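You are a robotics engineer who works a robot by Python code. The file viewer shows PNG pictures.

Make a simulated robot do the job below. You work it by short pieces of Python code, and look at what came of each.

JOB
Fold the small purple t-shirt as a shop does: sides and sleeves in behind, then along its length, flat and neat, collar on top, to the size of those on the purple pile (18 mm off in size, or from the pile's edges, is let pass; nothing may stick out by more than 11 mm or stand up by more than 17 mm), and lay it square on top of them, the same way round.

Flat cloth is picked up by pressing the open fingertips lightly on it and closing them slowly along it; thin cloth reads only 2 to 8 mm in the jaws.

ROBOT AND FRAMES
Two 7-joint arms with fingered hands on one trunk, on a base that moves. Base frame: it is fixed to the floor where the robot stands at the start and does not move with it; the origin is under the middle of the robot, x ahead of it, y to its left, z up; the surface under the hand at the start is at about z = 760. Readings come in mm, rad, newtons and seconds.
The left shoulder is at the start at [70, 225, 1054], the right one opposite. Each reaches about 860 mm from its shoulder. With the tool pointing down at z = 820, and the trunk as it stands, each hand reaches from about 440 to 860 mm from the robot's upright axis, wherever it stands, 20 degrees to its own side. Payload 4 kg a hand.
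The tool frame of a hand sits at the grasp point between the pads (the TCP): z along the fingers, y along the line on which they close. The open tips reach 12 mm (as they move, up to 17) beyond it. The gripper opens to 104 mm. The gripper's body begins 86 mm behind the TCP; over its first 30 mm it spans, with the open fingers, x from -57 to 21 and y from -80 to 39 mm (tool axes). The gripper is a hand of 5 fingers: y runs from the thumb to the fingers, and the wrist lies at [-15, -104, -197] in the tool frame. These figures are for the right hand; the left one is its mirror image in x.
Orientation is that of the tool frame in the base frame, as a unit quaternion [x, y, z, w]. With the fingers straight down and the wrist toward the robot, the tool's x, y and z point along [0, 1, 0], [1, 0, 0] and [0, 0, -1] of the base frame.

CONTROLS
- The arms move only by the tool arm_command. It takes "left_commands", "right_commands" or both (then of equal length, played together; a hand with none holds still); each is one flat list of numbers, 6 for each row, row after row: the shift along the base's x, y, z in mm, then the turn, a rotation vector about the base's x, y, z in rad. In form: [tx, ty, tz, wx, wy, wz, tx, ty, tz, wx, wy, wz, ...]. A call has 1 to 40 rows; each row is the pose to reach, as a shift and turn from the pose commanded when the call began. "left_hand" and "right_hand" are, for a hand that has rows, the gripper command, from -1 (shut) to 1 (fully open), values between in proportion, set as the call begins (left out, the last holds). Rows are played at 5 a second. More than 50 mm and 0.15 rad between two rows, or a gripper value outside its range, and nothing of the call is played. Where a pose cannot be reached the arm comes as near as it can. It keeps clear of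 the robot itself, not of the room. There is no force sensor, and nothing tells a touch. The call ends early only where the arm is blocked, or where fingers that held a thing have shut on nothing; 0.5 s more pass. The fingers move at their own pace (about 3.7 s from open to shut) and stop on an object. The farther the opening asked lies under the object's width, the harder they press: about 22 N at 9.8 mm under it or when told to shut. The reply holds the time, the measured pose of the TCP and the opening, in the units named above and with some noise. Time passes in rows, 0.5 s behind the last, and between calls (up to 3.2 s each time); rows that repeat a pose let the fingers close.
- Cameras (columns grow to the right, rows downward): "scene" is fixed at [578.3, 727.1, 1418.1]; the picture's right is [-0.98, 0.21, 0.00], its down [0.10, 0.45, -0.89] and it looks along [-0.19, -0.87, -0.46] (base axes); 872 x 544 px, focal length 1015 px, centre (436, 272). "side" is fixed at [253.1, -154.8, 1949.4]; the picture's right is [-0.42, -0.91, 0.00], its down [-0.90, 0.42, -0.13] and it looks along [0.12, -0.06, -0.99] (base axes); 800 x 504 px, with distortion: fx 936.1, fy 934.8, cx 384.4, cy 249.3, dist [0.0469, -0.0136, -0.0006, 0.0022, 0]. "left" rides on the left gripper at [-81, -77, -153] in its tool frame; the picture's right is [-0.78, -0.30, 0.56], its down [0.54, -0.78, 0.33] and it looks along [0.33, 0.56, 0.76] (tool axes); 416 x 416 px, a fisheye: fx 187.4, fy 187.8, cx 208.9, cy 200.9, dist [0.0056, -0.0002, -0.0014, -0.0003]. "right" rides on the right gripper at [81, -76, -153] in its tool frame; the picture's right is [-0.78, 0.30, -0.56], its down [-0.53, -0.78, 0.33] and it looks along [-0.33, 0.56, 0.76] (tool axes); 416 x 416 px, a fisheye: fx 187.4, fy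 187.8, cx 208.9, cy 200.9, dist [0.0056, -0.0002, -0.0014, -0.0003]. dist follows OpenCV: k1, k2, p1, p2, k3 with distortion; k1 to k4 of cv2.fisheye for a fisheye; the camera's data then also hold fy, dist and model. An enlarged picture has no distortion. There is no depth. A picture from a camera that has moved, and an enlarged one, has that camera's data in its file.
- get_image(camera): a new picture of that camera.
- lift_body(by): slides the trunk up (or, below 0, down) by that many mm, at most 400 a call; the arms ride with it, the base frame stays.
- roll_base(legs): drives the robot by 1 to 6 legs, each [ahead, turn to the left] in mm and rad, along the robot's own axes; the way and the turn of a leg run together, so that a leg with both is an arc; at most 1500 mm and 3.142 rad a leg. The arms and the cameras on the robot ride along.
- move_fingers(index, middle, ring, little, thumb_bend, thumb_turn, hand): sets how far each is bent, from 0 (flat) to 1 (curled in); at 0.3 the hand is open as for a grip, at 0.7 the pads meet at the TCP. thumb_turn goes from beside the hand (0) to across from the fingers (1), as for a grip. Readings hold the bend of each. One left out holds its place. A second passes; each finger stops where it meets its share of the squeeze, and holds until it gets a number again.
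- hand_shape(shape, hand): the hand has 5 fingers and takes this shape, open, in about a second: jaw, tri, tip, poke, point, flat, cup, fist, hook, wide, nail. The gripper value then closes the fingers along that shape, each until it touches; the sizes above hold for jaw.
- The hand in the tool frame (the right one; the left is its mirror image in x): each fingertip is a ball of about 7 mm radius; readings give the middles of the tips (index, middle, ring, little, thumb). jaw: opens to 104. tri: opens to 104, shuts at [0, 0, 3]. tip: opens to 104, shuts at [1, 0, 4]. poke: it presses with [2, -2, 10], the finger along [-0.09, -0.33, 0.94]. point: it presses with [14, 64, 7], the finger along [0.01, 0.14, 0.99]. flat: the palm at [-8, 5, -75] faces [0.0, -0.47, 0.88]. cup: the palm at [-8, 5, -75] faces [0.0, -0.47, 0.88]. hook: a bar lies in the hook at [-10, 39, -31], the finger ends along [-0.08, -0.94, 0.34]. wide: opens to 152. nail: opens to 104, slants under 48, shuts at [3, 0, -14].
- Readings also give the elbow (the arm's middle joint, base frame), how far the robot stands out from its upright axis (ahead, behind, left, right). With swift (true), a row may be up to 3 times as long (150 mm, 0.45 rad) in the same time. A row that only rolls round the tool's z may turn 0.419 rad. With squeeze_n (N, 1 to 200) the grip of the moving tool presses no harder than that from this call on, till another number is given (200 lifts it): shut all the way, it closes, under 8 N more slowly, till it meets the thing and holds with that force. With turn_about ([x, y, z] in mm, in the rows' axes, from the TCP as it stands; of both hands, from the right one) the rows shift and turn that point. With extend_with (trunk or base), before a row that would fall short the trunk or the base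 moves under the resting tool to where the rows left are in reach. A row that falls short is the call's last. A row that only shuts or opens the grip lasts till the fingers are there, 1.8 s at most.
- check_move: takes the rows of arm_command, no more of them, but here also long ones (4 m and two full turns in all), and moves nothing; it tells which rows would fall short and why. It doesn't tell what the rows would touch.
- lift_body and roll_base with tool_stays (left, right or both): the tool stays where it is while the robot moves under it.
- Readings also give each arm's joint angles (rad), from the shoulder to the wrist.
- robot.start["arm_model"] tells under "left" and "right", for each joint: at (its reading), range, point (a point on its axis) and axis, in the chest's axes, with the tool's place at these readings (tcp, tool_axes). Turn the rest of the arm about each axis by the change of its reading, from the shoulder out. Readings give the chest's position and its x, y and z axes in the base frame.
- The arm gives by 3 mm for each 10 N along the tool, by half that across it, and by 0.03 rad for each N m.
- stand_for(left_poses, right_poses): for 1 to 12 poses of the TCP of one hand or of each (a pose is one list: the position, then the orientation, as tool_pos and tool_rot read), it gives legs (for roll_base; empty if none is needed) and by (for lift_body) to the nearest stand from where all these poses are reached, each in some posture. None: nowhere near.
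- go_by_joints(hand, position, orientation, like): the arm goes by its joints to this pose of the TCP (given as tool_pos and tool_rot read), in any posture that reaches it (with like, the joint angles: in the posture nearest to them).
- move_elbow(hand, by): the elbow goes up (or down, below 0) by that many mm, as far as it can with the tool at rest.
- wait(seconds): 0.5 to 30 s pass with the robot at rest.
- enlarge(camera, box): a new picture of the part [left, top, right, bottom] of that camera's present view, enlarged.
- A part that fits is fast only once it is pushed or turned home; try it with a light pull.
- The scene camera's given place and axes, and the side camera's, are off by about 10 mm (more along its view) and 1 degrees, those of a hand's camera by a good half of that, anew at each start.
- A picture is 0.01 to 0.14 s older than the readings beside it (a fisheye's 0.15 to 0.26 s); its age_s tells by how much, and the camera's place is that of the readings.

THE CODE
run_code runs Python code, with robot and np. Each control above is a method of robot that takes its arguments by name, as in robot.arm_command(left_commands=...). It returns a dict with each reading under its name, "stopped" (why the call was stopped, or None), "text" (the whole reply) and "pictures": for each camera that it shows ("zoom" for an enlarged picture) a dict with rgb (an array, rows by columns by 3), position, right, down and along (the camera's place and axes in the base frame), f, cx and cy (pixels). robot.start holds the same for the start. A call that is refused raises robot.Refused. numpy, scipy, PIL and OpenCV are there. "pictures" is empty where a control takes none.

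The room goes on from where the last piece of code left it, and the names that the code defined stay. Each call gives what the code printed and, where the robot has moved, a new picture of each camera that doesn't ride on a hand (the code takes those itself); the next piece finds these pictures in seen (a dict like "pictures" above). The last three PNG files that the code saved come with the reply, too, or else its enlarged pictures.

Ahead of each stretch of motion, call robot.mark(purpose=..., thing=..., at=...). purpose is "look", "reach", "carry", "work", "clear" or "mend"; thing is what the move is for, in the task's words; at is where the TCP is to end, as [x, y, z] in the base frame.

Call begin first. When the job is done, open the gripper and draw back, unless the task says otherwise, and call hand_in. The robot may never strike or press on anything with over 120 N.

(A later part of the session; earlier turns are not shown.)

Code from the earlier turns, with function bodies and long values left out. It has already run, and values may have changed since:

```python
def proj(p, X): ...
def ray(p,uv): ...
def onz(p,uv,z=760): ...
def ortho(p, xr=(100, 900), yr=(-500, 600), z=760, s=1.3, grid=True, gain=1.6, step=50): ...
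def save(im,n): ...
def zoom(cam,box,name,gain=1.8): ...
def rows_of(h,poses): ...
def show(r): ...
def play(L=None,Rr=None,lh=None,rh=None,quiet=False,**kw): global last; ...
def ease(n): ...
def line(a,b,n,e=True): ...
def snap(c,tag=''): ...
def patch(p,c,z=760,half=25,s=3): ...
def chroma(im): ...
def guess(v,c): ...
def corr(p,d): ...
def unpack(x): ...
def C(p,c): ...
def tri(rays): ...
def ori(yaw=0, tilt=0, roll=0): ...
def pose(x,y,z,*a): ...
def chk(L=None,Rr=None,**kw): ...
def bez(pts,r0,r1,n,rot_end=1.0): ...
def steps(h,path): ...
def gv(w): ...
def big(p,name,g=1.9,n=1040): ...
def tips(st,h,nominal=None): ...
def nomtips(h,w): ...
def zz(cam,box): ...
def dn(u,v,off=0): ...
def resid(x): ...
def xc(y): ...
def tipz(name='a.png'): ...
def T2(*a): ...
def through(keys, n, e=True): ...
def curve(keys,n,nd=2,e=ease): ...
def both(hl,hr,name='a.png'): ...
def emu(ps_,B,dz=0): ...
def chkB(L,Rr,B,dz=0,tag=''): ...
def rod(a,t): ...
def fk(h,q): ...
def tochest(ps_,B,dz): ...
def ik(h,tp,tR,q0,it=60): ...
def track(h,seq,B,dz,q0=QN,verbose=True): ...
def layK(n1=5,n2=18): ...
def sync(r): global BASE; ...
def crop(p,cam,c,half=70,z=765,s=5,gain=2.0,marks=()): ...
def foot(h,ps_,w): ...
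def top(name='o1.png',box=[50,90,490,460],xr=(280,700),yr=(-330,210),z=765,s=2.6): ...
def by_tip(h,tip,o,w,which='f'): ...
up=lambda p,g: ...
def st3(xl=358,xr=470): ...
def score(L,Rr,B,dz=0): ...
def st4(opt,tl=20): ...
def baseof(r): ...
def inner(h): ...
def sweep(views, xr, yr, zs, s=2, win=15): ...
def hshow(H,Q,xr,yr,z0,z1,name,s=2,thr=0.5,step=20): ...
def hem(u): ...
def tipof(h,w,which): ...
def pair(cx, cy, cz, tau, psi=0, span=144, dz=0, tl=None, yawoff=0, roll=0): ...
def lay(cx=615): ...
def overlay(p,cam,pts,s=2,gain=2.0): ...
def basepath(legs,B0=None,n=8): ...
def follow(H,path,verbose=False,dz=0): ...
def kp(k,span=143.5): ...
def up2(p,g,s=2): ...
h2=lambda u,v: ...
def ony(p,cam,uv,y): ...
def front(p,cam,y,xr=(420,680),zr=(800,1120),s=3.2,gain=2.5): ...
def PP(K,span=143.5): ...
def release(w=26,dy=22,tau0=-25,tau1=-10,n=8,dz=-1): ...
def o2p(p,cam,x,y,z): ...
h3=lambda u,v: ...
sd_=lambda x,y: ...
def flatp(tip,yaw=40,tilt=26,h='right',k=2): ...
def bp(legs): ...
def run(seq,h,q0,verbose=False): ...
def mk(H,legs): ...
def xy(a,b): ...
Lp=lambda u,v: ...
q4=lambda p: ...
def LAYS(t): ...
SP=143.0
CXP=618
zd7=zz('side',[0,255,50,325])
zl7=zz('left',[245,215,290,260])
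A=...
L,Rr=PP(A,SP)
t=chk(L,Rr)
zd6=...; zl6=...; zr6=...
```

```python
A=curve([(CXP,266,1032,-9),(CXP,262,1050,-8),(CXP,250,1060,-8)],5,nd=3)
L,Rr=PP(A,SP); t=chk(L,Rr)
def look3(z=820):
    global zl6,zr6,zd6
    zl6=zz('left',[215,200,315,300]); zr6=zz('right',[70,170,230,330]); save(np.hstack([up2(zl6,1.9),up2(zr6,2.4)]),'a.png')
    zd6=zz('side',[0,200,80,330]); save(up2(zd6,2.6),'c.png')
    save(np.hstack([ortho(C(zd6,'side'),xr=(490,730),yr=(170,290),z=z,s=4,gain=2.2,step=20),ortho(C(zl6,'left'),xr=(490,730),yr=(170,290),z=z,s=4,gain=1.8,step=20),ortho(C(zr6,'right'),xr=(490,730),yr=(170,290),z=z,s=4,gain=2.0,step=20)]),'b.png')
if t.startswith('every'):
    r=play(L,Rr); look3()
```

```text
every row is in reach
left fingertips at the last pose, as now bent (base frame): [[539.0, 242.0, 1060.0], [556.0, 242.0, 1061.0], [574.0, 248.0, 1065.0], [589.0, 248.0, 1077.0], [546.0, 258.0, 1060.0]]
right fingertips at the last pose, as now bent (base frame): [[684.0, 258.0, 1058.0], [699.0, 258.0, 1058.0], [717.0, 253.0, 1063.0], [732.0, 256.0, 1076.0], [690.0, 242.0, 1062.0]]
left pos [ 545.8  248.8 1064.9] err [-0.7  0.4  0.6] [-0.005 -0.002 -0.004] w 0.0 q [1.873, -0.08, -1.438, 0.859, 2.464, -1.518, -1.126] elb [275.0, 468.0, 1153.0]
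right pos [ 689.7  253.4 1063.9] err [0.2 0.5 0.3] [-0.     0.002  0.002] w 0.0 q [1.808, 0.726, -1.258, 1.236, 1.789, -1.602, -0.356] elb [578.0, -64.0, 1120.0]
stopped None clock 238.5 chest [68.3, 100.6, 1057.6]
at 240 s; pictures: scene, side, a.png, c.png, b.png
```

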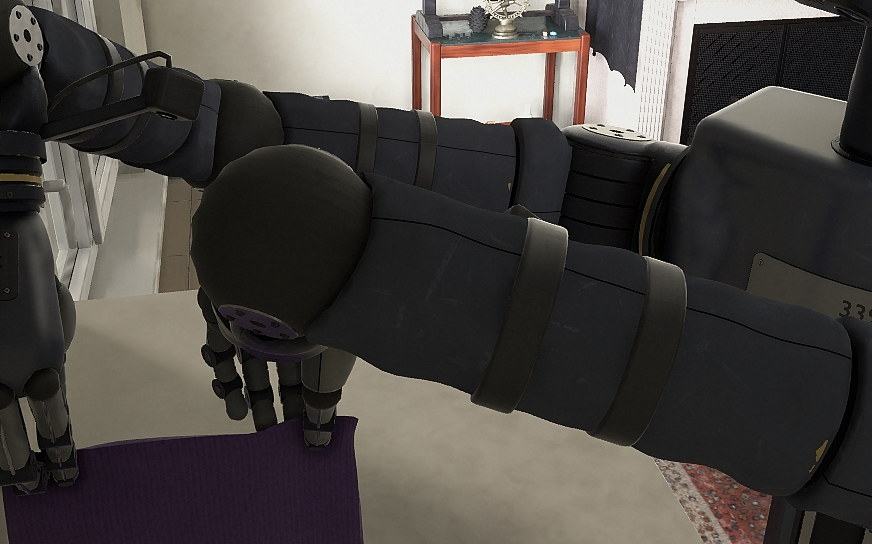

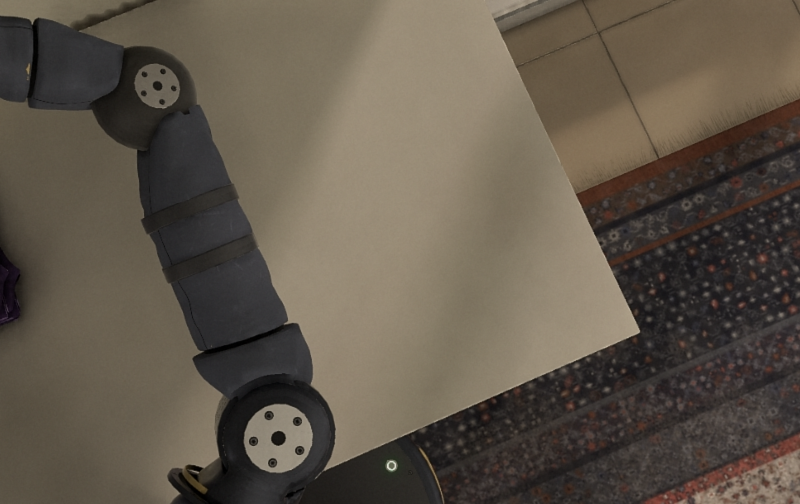

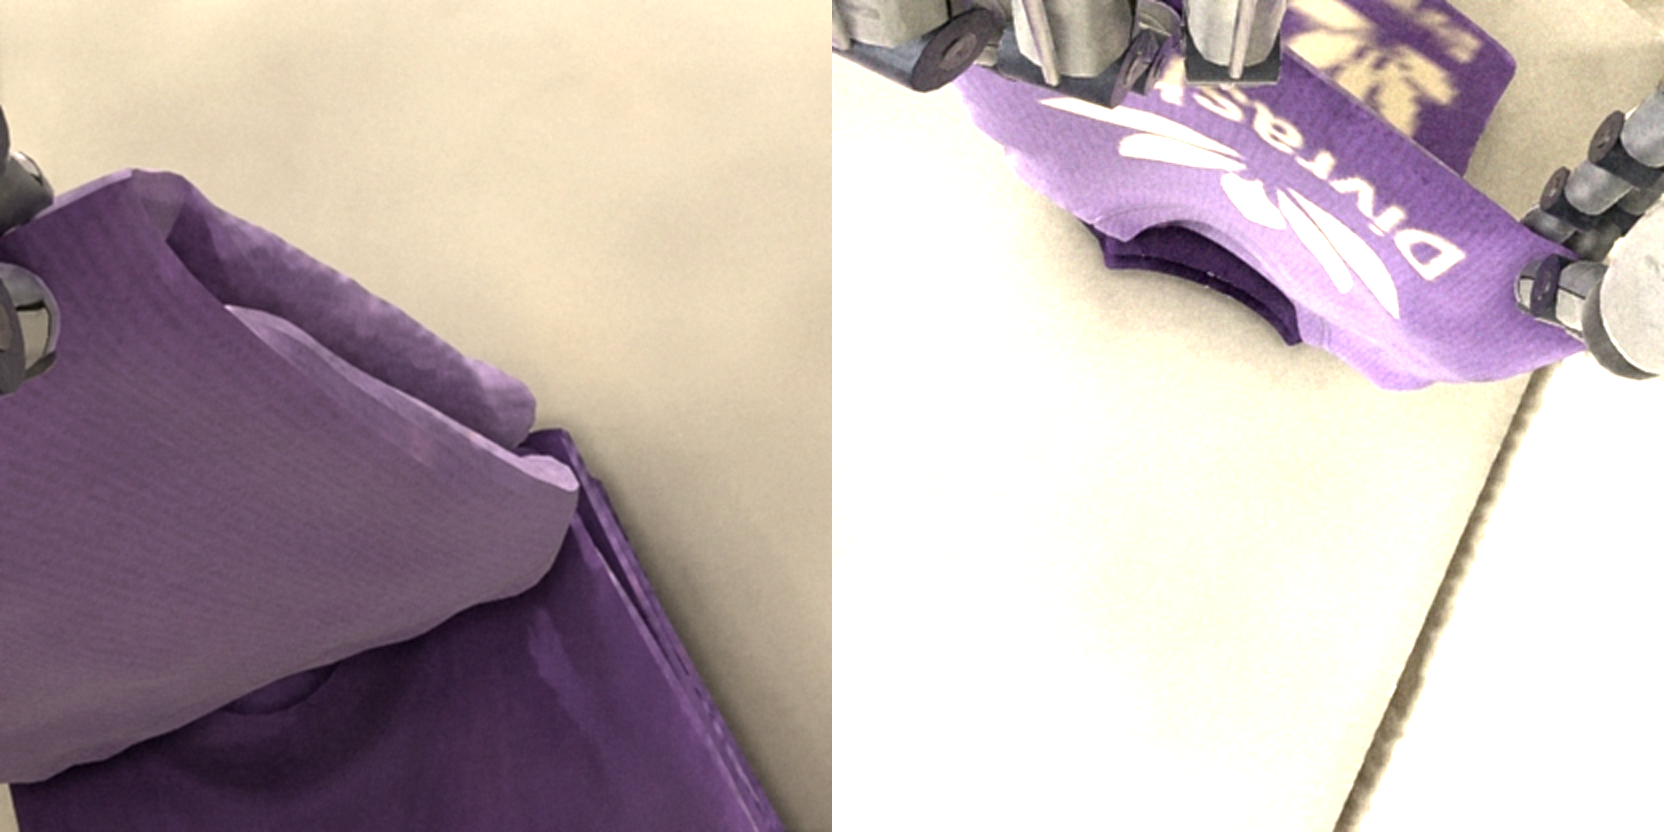

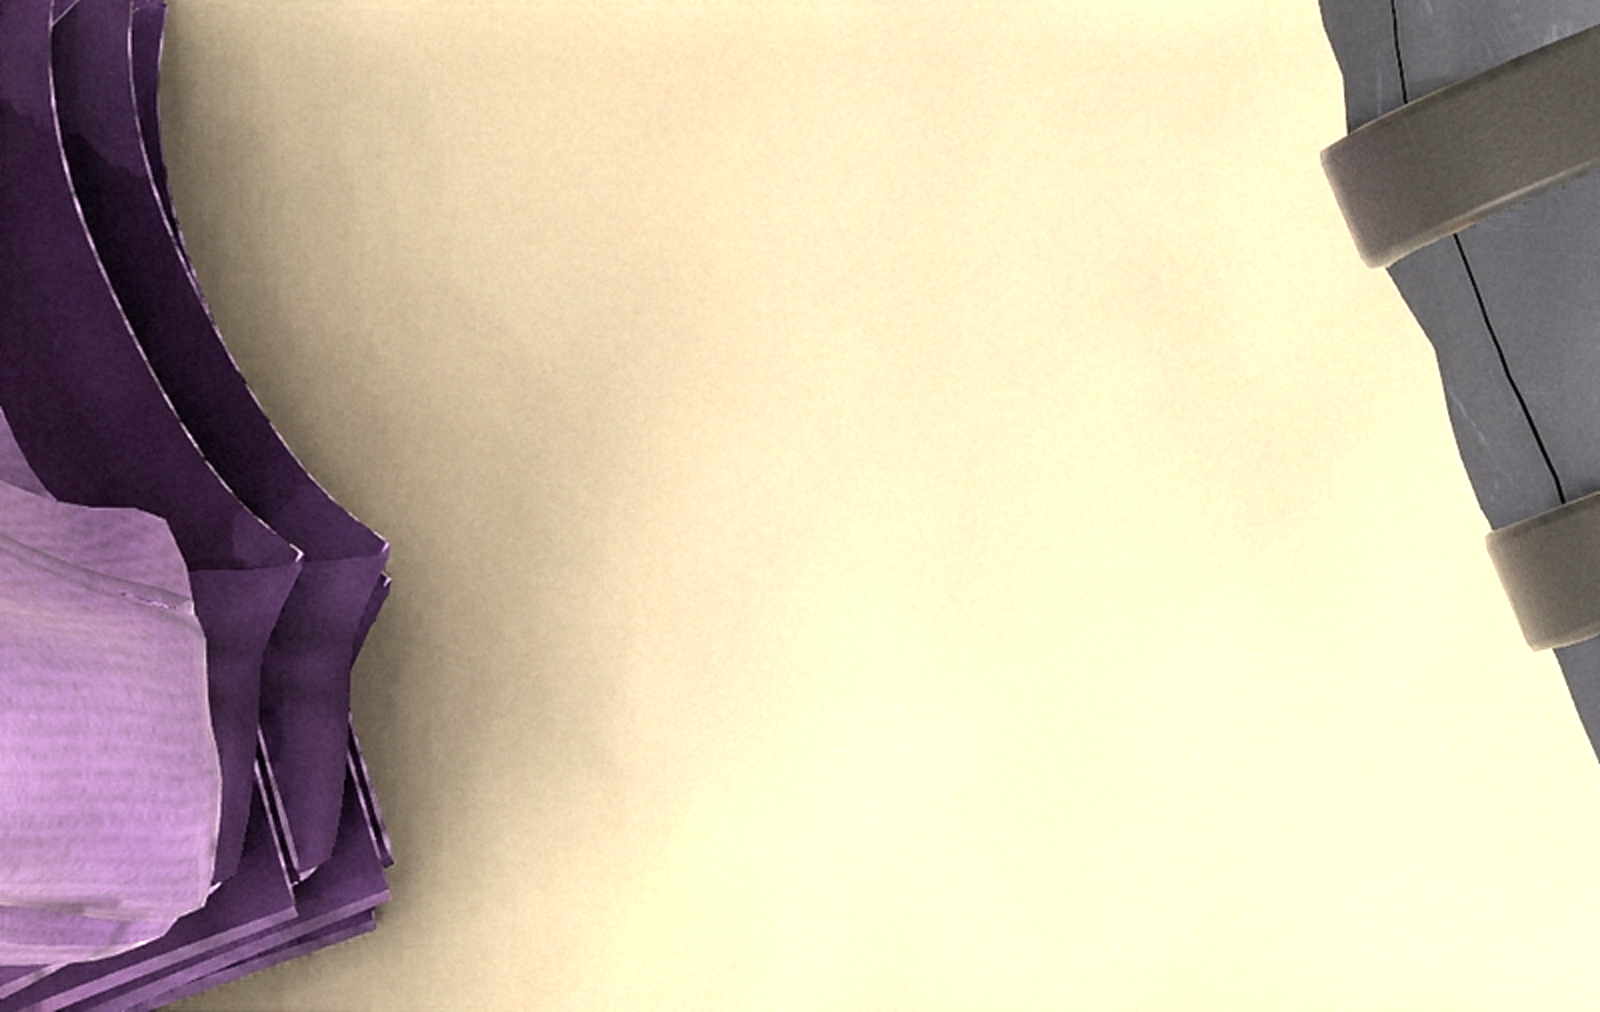

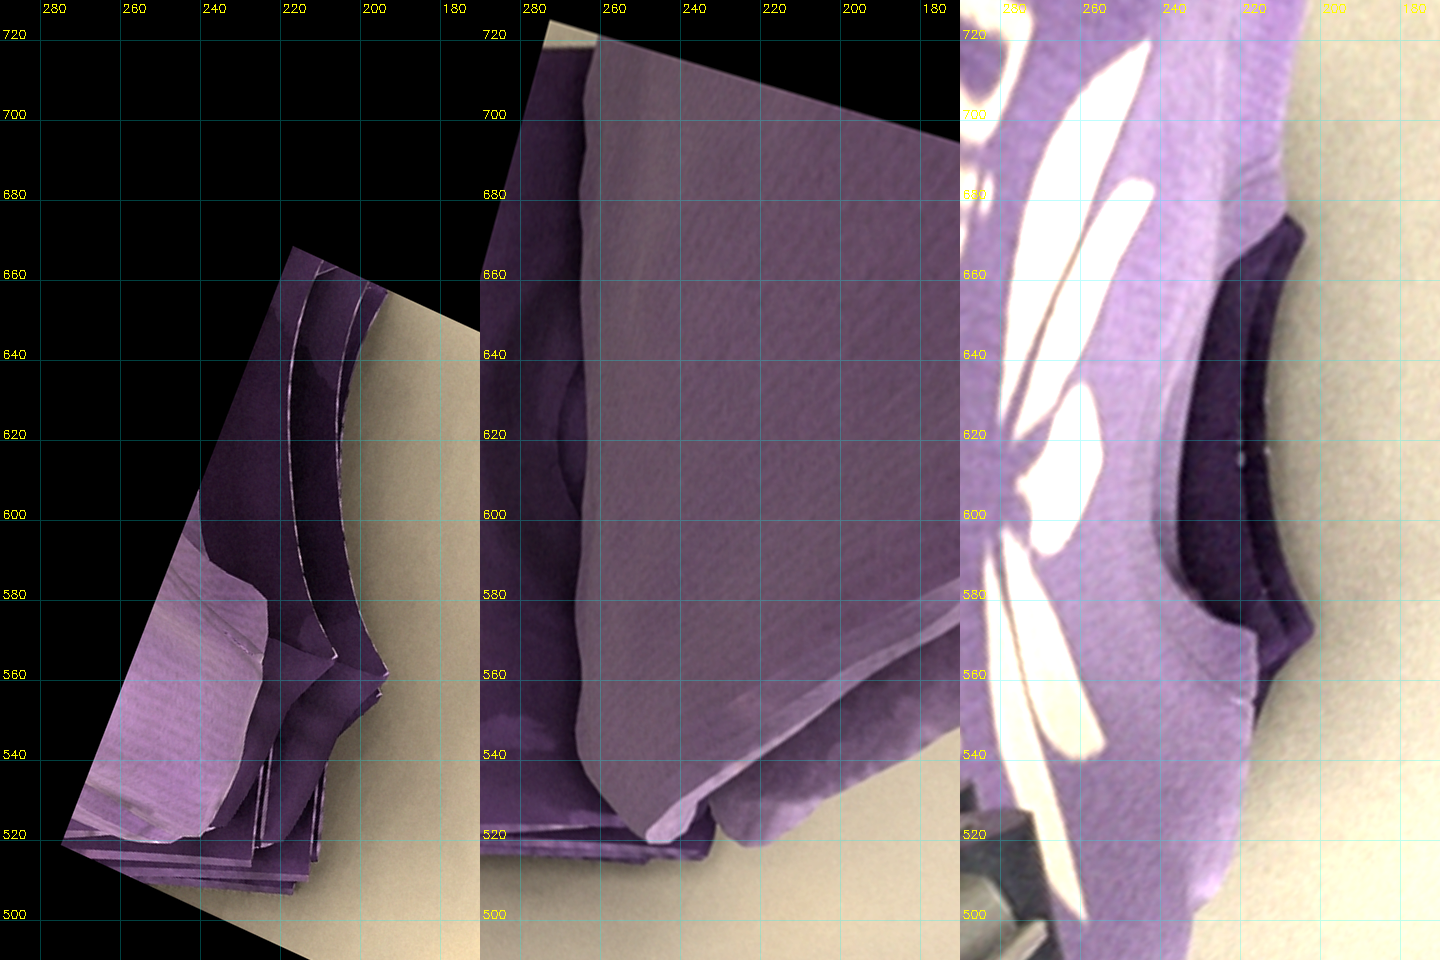

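```python
look3(820)
sc=zz('scene',[150,150,450,400]); save(up2(sc,1.5),'c.png')
```

```text
at 246 s; pictures: a.png, b.png, c.png
```

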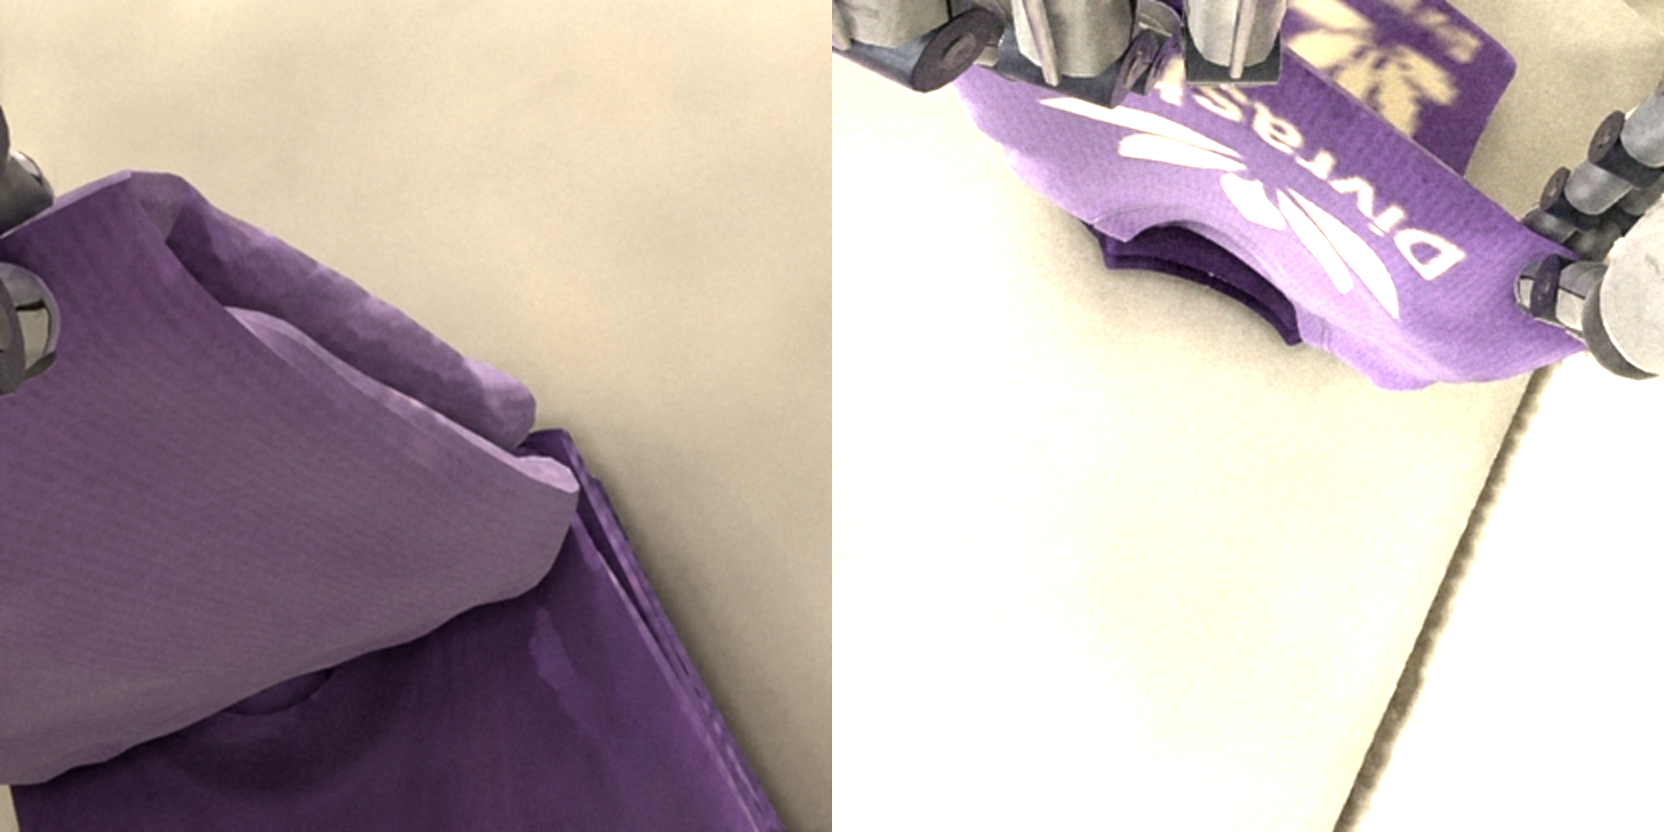

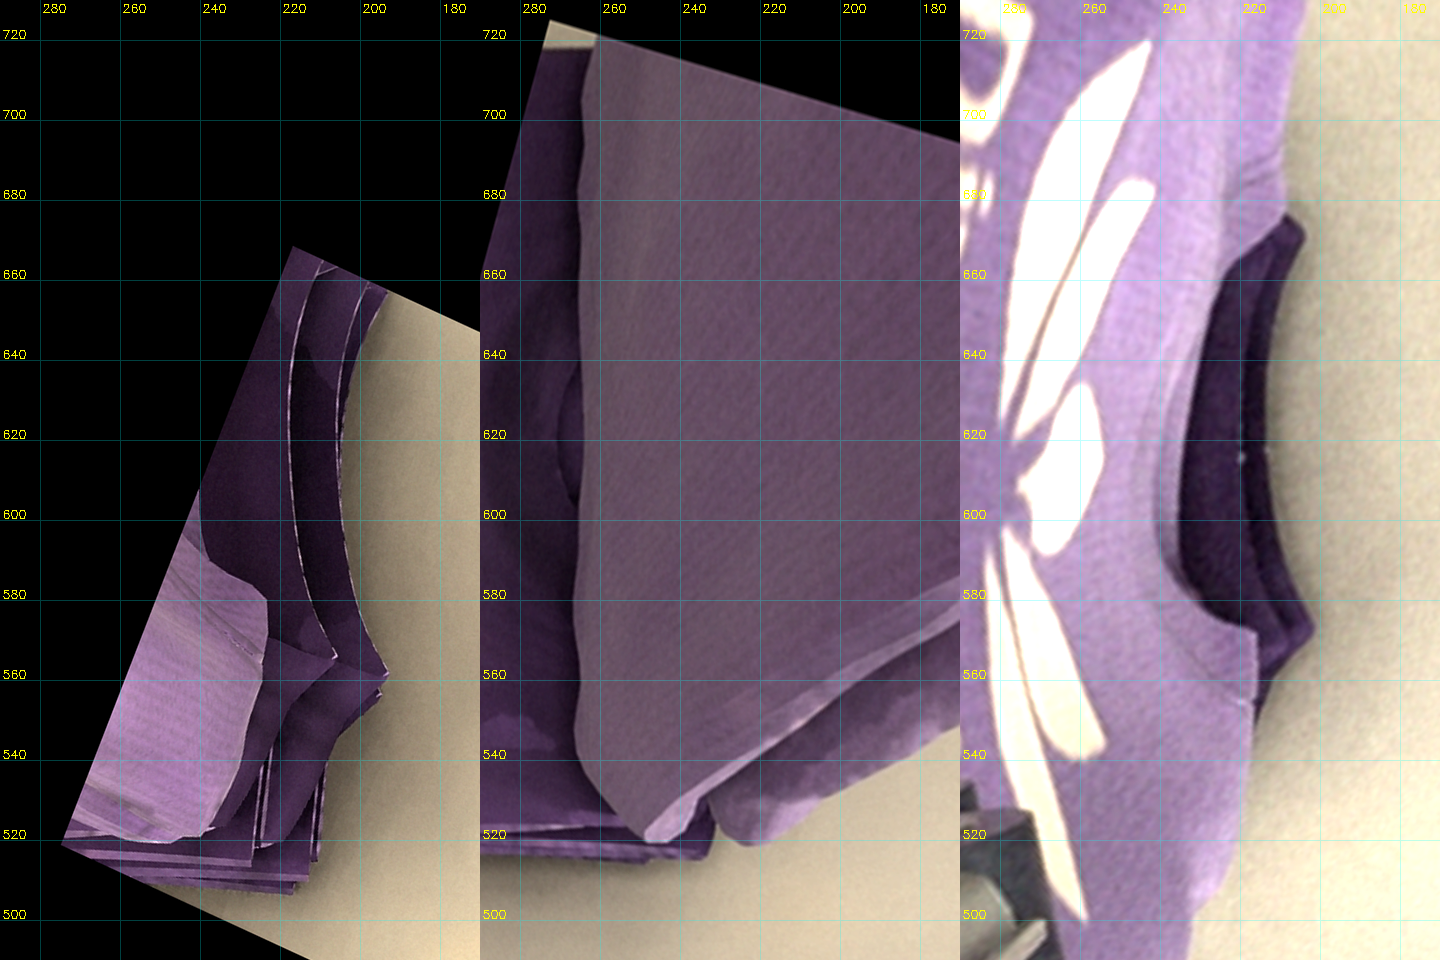

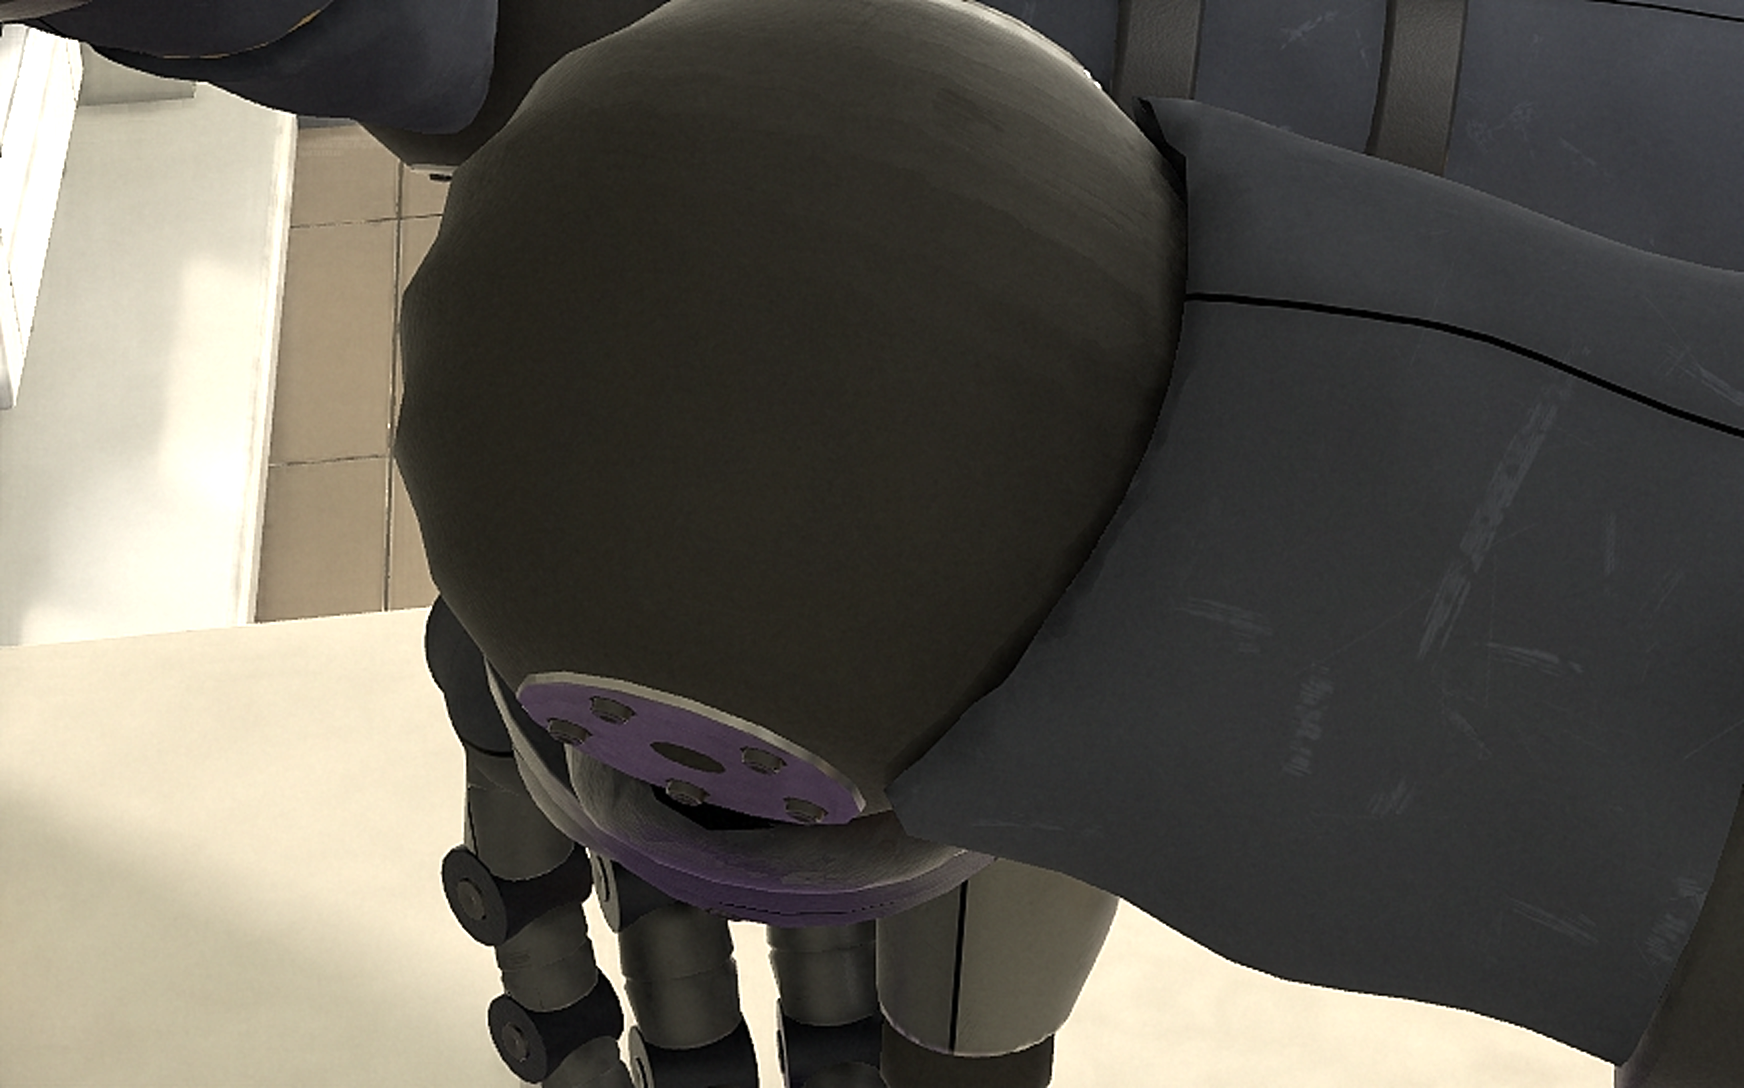

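```python
K=curve([(CXP,250,1060,-8),(CXP,232,1068,-8),(CXP,196,1065,-8),(CXP,179,1049,-8),(CXP,190,1034,-8),(CXP,230,1030,-8),(CXP,272,1030,-9),(CXP,302,1030,-10)],24,nd=3)
L,Rr=PP(K,SP)
print(np.round(K,1)); print(steps('left',L),steps('right',Rr))
t=chk(L,Rr)
if t.startswith('every'):
    robot.mark(purpose='mend',thing='folded purple t-shirt: bring its collar end to the edge of the pile again',at=[float(v) for v in Rr[-1][0]])
    r=play(L,Rr)
    look3(820)
```

```text
[[ 618.   245.7 1062.8   -8. ]
 [ 618.   240.5 1065.7   -8. ]
 [ 618.   234.4 1067.8   -8. ]
 [ 618.   227.3 1067.9   -8. ]
 [ 618.   218.8 1067.6   -8. ]
 [ 618.   209.5 1066.8   -8. ]
 [ 618.   200.1 1065.7   -8. ]
 [ 618.   191.  1063.    -8. ]
 [ 618.   181.7 1055.1   -8. ]
 [ 618.   179.6 1046.    -8. ]
 [ 618.   186.9 1035.8   -8. ]
 [ 618.   195.8 1032.7   -8. ]
 [ 618.   206.8 1031.2   -8. ]
 [ 618.   218.8 1030.3   -8. ]
 [ 618.   230.2 1030.    -8. ]
 [ 618.   240.7 1030.    -8.1]
 [ 618.   250.8 1030.    -8.3]
 [ 618.   260.4 1030.    -8.6]
 [ 618.   269.3 1030.    -8.9]
 [ 618.   277.5 1030.    -9.2]
 [ 618.   284.9 1030.    -9.4]
 [ 618.   291.5 1030.    -9.6]
 [ 618.   297.2 1030.    -9.8]
 [ 618.   302.  1030.   -10. ]]
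(np.float64(12.6), 0.005) (np.float64(12.6), 0.005)
every row is in reach
left fingertips at the last pose, as now bent (base frame): [[539.0, 294.0, 1031.0], [556.0, 294.0, 1032.0], [574.0, 300.0, 1035.0], [589.0, 301.0, 1047.0], [546.0, 310.0, 1030.0]]
right fingertips at the last pose, as now bent (base frame): [[684.0, 310.0, 1028.0], [699.0, 310.0, 1028.0], [717.0, 305.0, 1033.0], [732.0, 308.0, 1046.0], [690.0, 294.0, 1032.0]]
left pos [ 545.5  300.7 1035.1] err [-1.   0.2  0.8] [-0.002  0.002 -0.002] w 0.0 q [1.805, 0.012, -1.461, 0.867, 2.466, -1.546, -1.222] elb [265.0, 497.0, 1132.0]
right pos [ 689.3  305.2 1034.1] err [-0.2  0.1  0.6] [0.004 0.004 0.004] w 0.0 q [1.765, 0.592, -1.285, 1.136, 1.731, -1.553, -0.353] elb [580.0, -18.0, 1114.0]
stopped None clock 251.4 chest [68.2, 100.5, 1058.3]
at 252 s; pictures: scene, side, a.png, c.png, b.png
```

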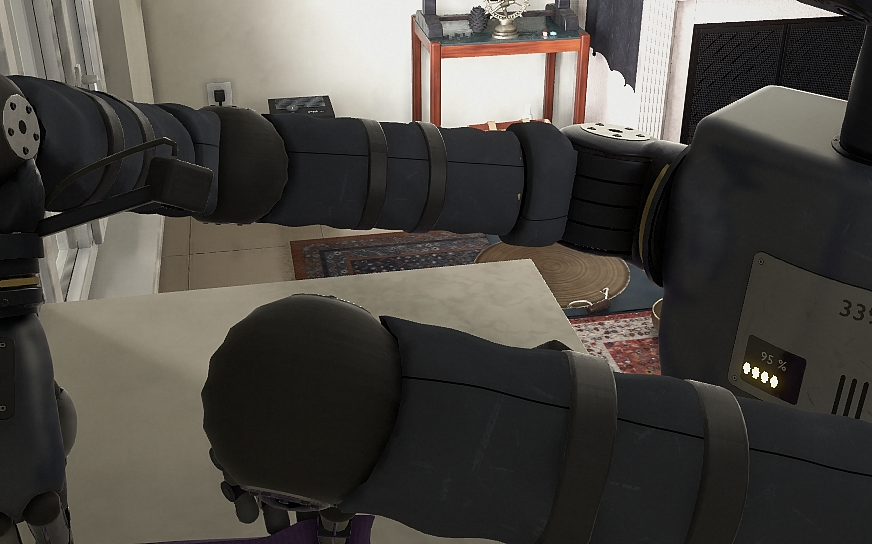

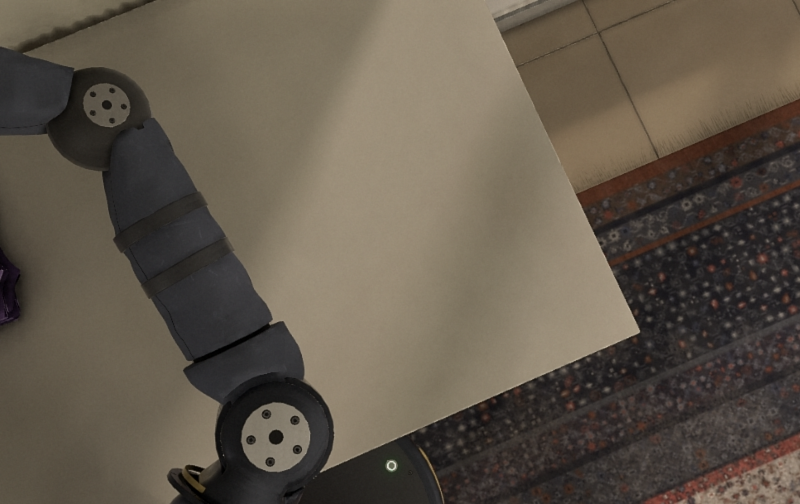

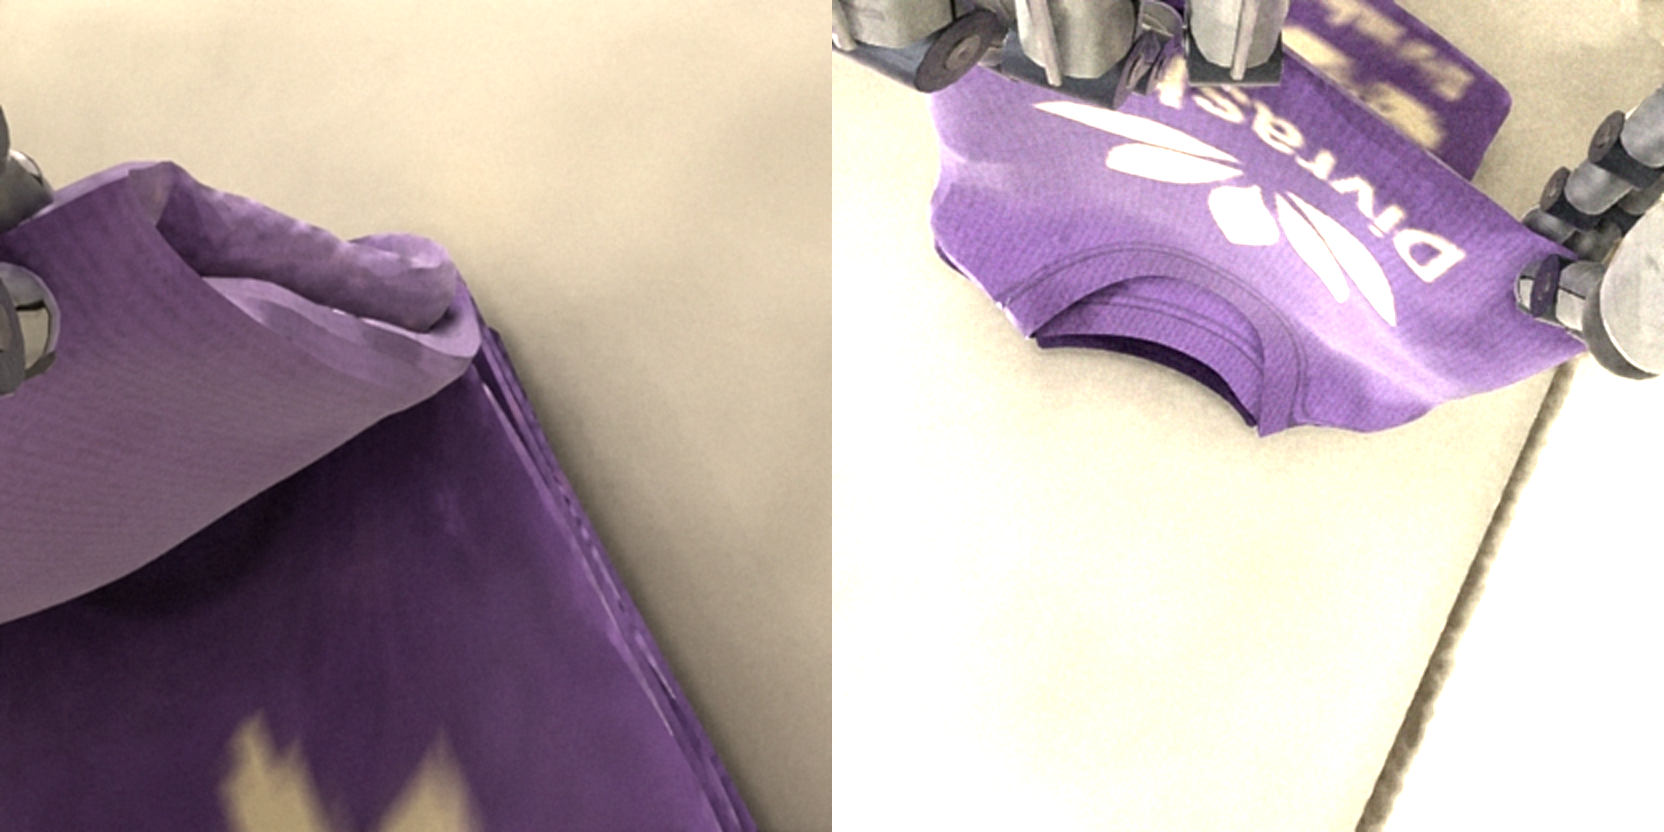

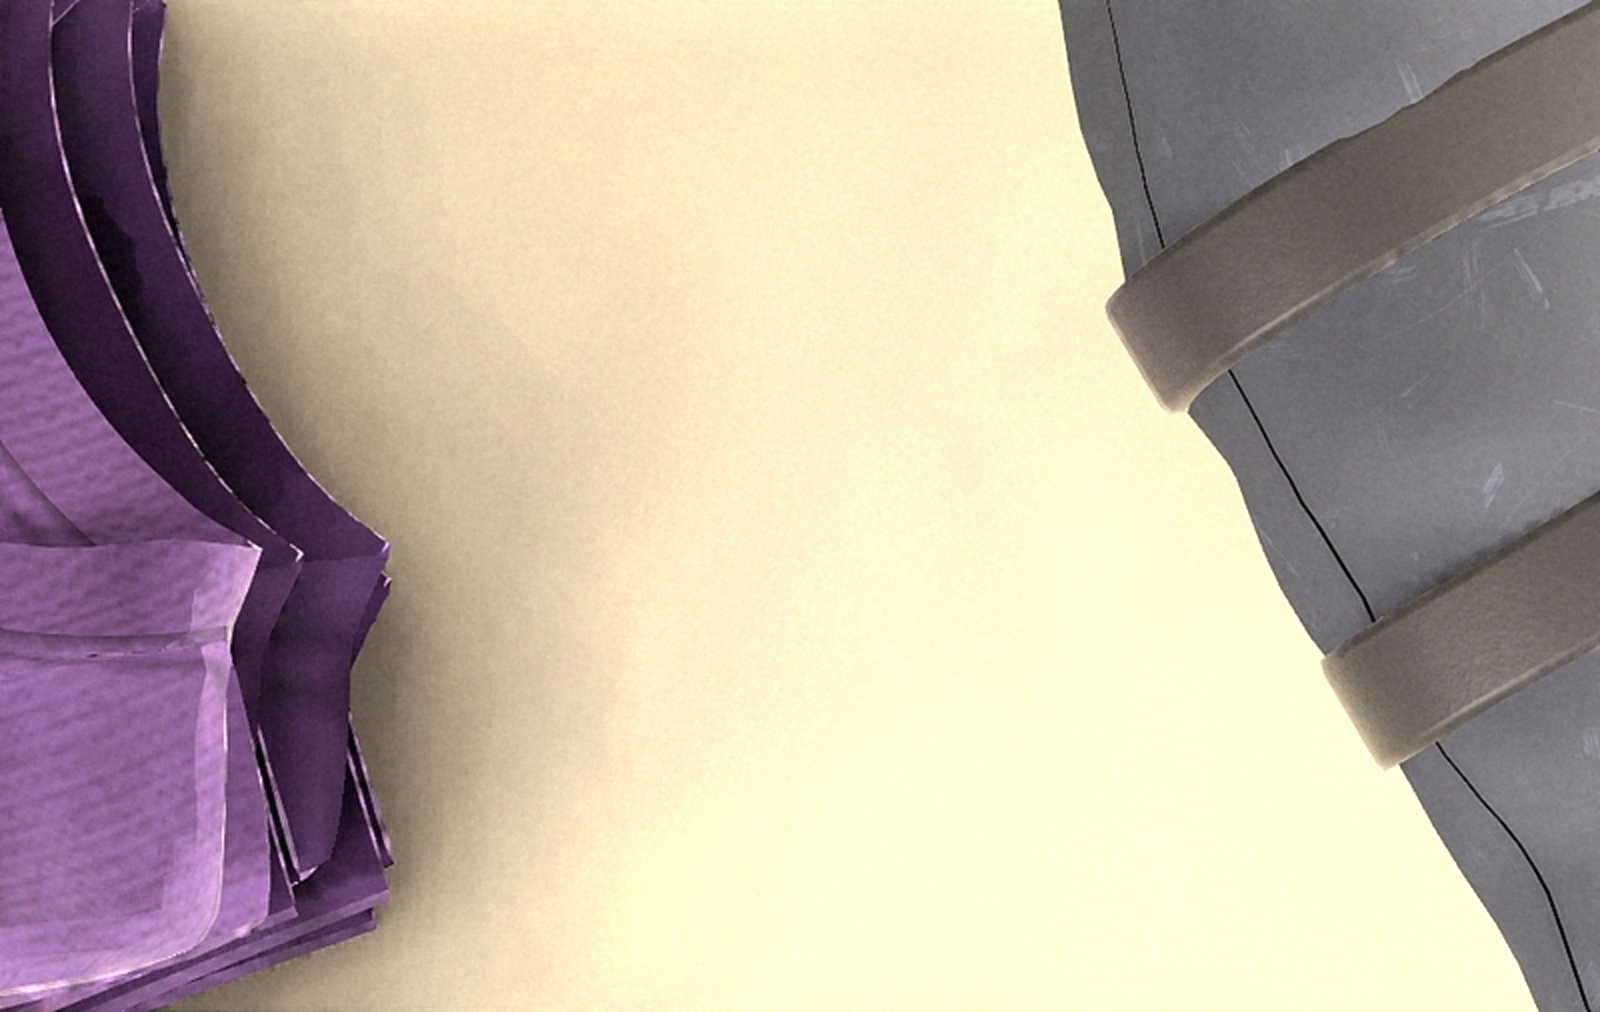

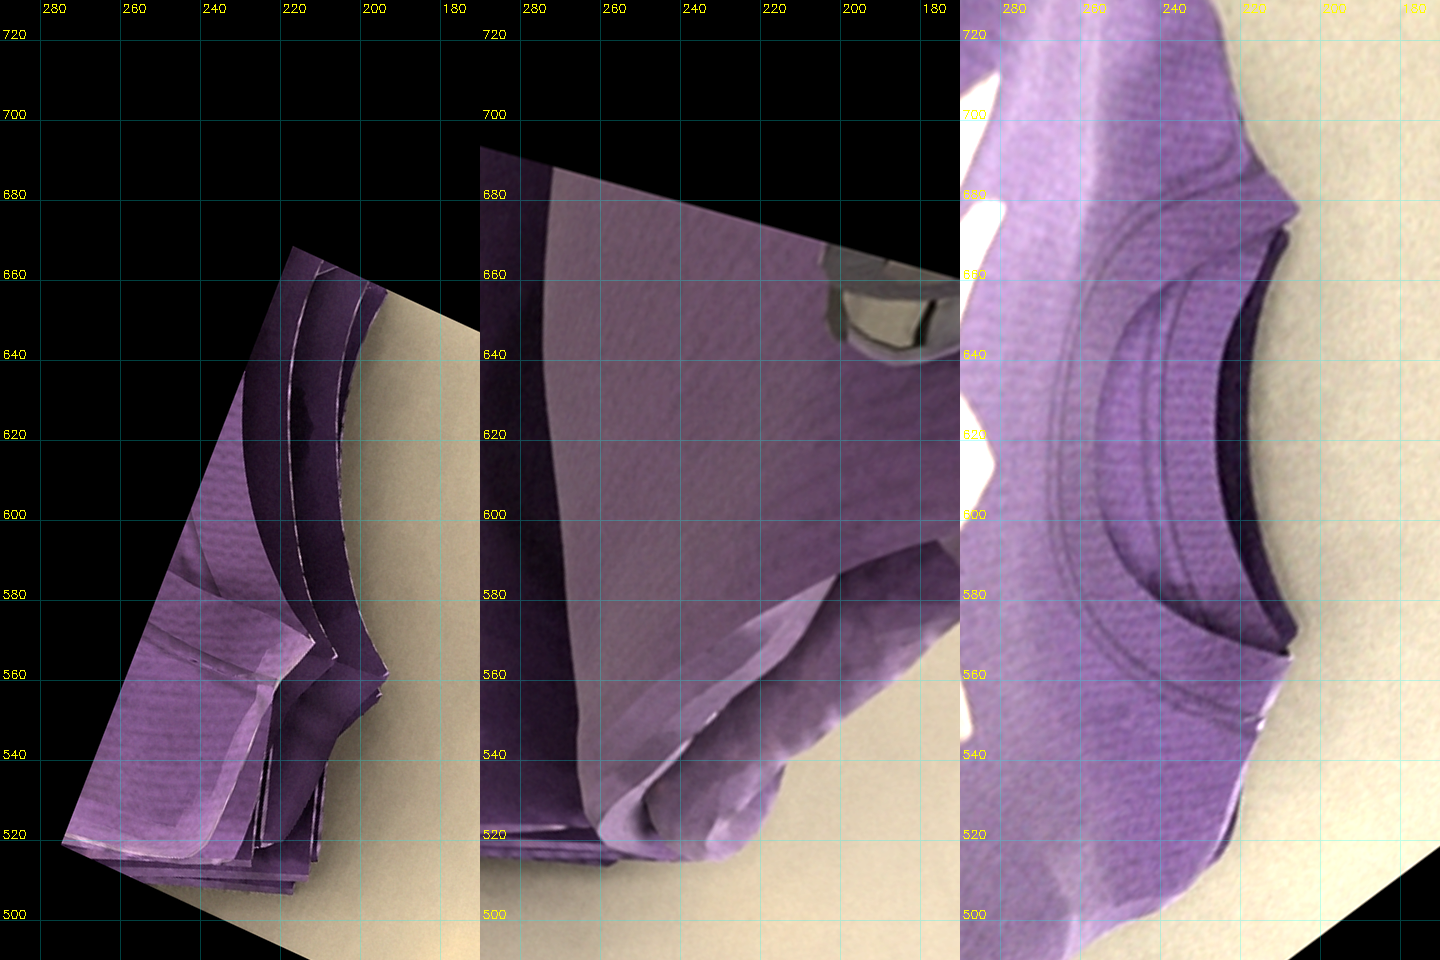

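```python
K=curve([(CXP,302,1030,-10),(CXP,309,1012,-11),(CXP,336,980,-12.5),(CXP,371,938,-14),(CXP,401,898,-16),(CXP,425,866,-17.5),(CXP,439,848,-18)],22,nd=3)
L,Rr=PP(K,SP)
print(np.round(K[:,1]+K[:,2])); print(steps('left',L),steps('right',Rr))
t=chk(L,Rr)
if t.startswith('every'):
    robot.mark(purpose='carry',thing='folded purple t-shirt: lay it on the purple pile',at=[float(v) for v in Rr[-1][0]])
    r=play(L,Rr)
    hl=snap('left'); hr=snap('right'); both(hl,hr,'a.png')
    zd6=zz('side',[0,200,80,330]); save(up2(zd6,2.6),'c.png')
    save(np.hstack([ortho(C(hl,'left'),xr=(480,760),yr=(180,490),z=832,s=2.8,gain=1.9,step=20),ortho(C(hr,'right'),xr=(480,760),yr=(180,490),z=832,s=2.8,gain=1.5,step=20)]),'b.png')
```

```text
[1328. 1324. 1320. 1318. 1317. 1317. 1316. 1314. 1313. 1311. 1309. 1307.
 1304. 1302. 1299. 1297. 1294. 1292. 1291. 1289. 1288. 1287.]
(np.float64(13.3), 0.009) (np.float64(13.4), 0.009)
every row is in reach
left fingertips at the last pose, as now bent (base frame): [[539.0, 431.0, 850.0], [556.0, 431.0, 851.0], [574.0, 437.0, 853.0], [589.0, 440.0, 865.0], [546.0, 447.0, 847.0]]
right fingertips at the last pose, as now bent (base frame): [[684.0, 447.0, 845.0], [699.0, 447.0, 845.0], [717.0, 442.0, 851.0], [732.0, 447.0, 863.0], [690.0, 431.0, 851.0]]
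left pos [546.  438.6 852.9] err [-0.5  0.5  0.4] [ 0.001 -0.004  0.001] w 0.0 q [1.461, 0.068, -1.47, 0.487, 2.379, -1.702, -1.733] elb [261.0, 517.0, 1023.0]
right pos [689.2 442.3 851.5] err [-0.3 -0.2  0.4] [-0.001  0.     0.002] w 0.0 q [1.548, 0.049, -1.395, 0.447, 1.581, -1.346, -0.579] elb [523.0, 152.0, 1053.0]
stopped None clock 257.2 chest [68.0, 100.7, 1062.0]
at 257 s; pictures: scene, side, a.png, c.png, b.png
```

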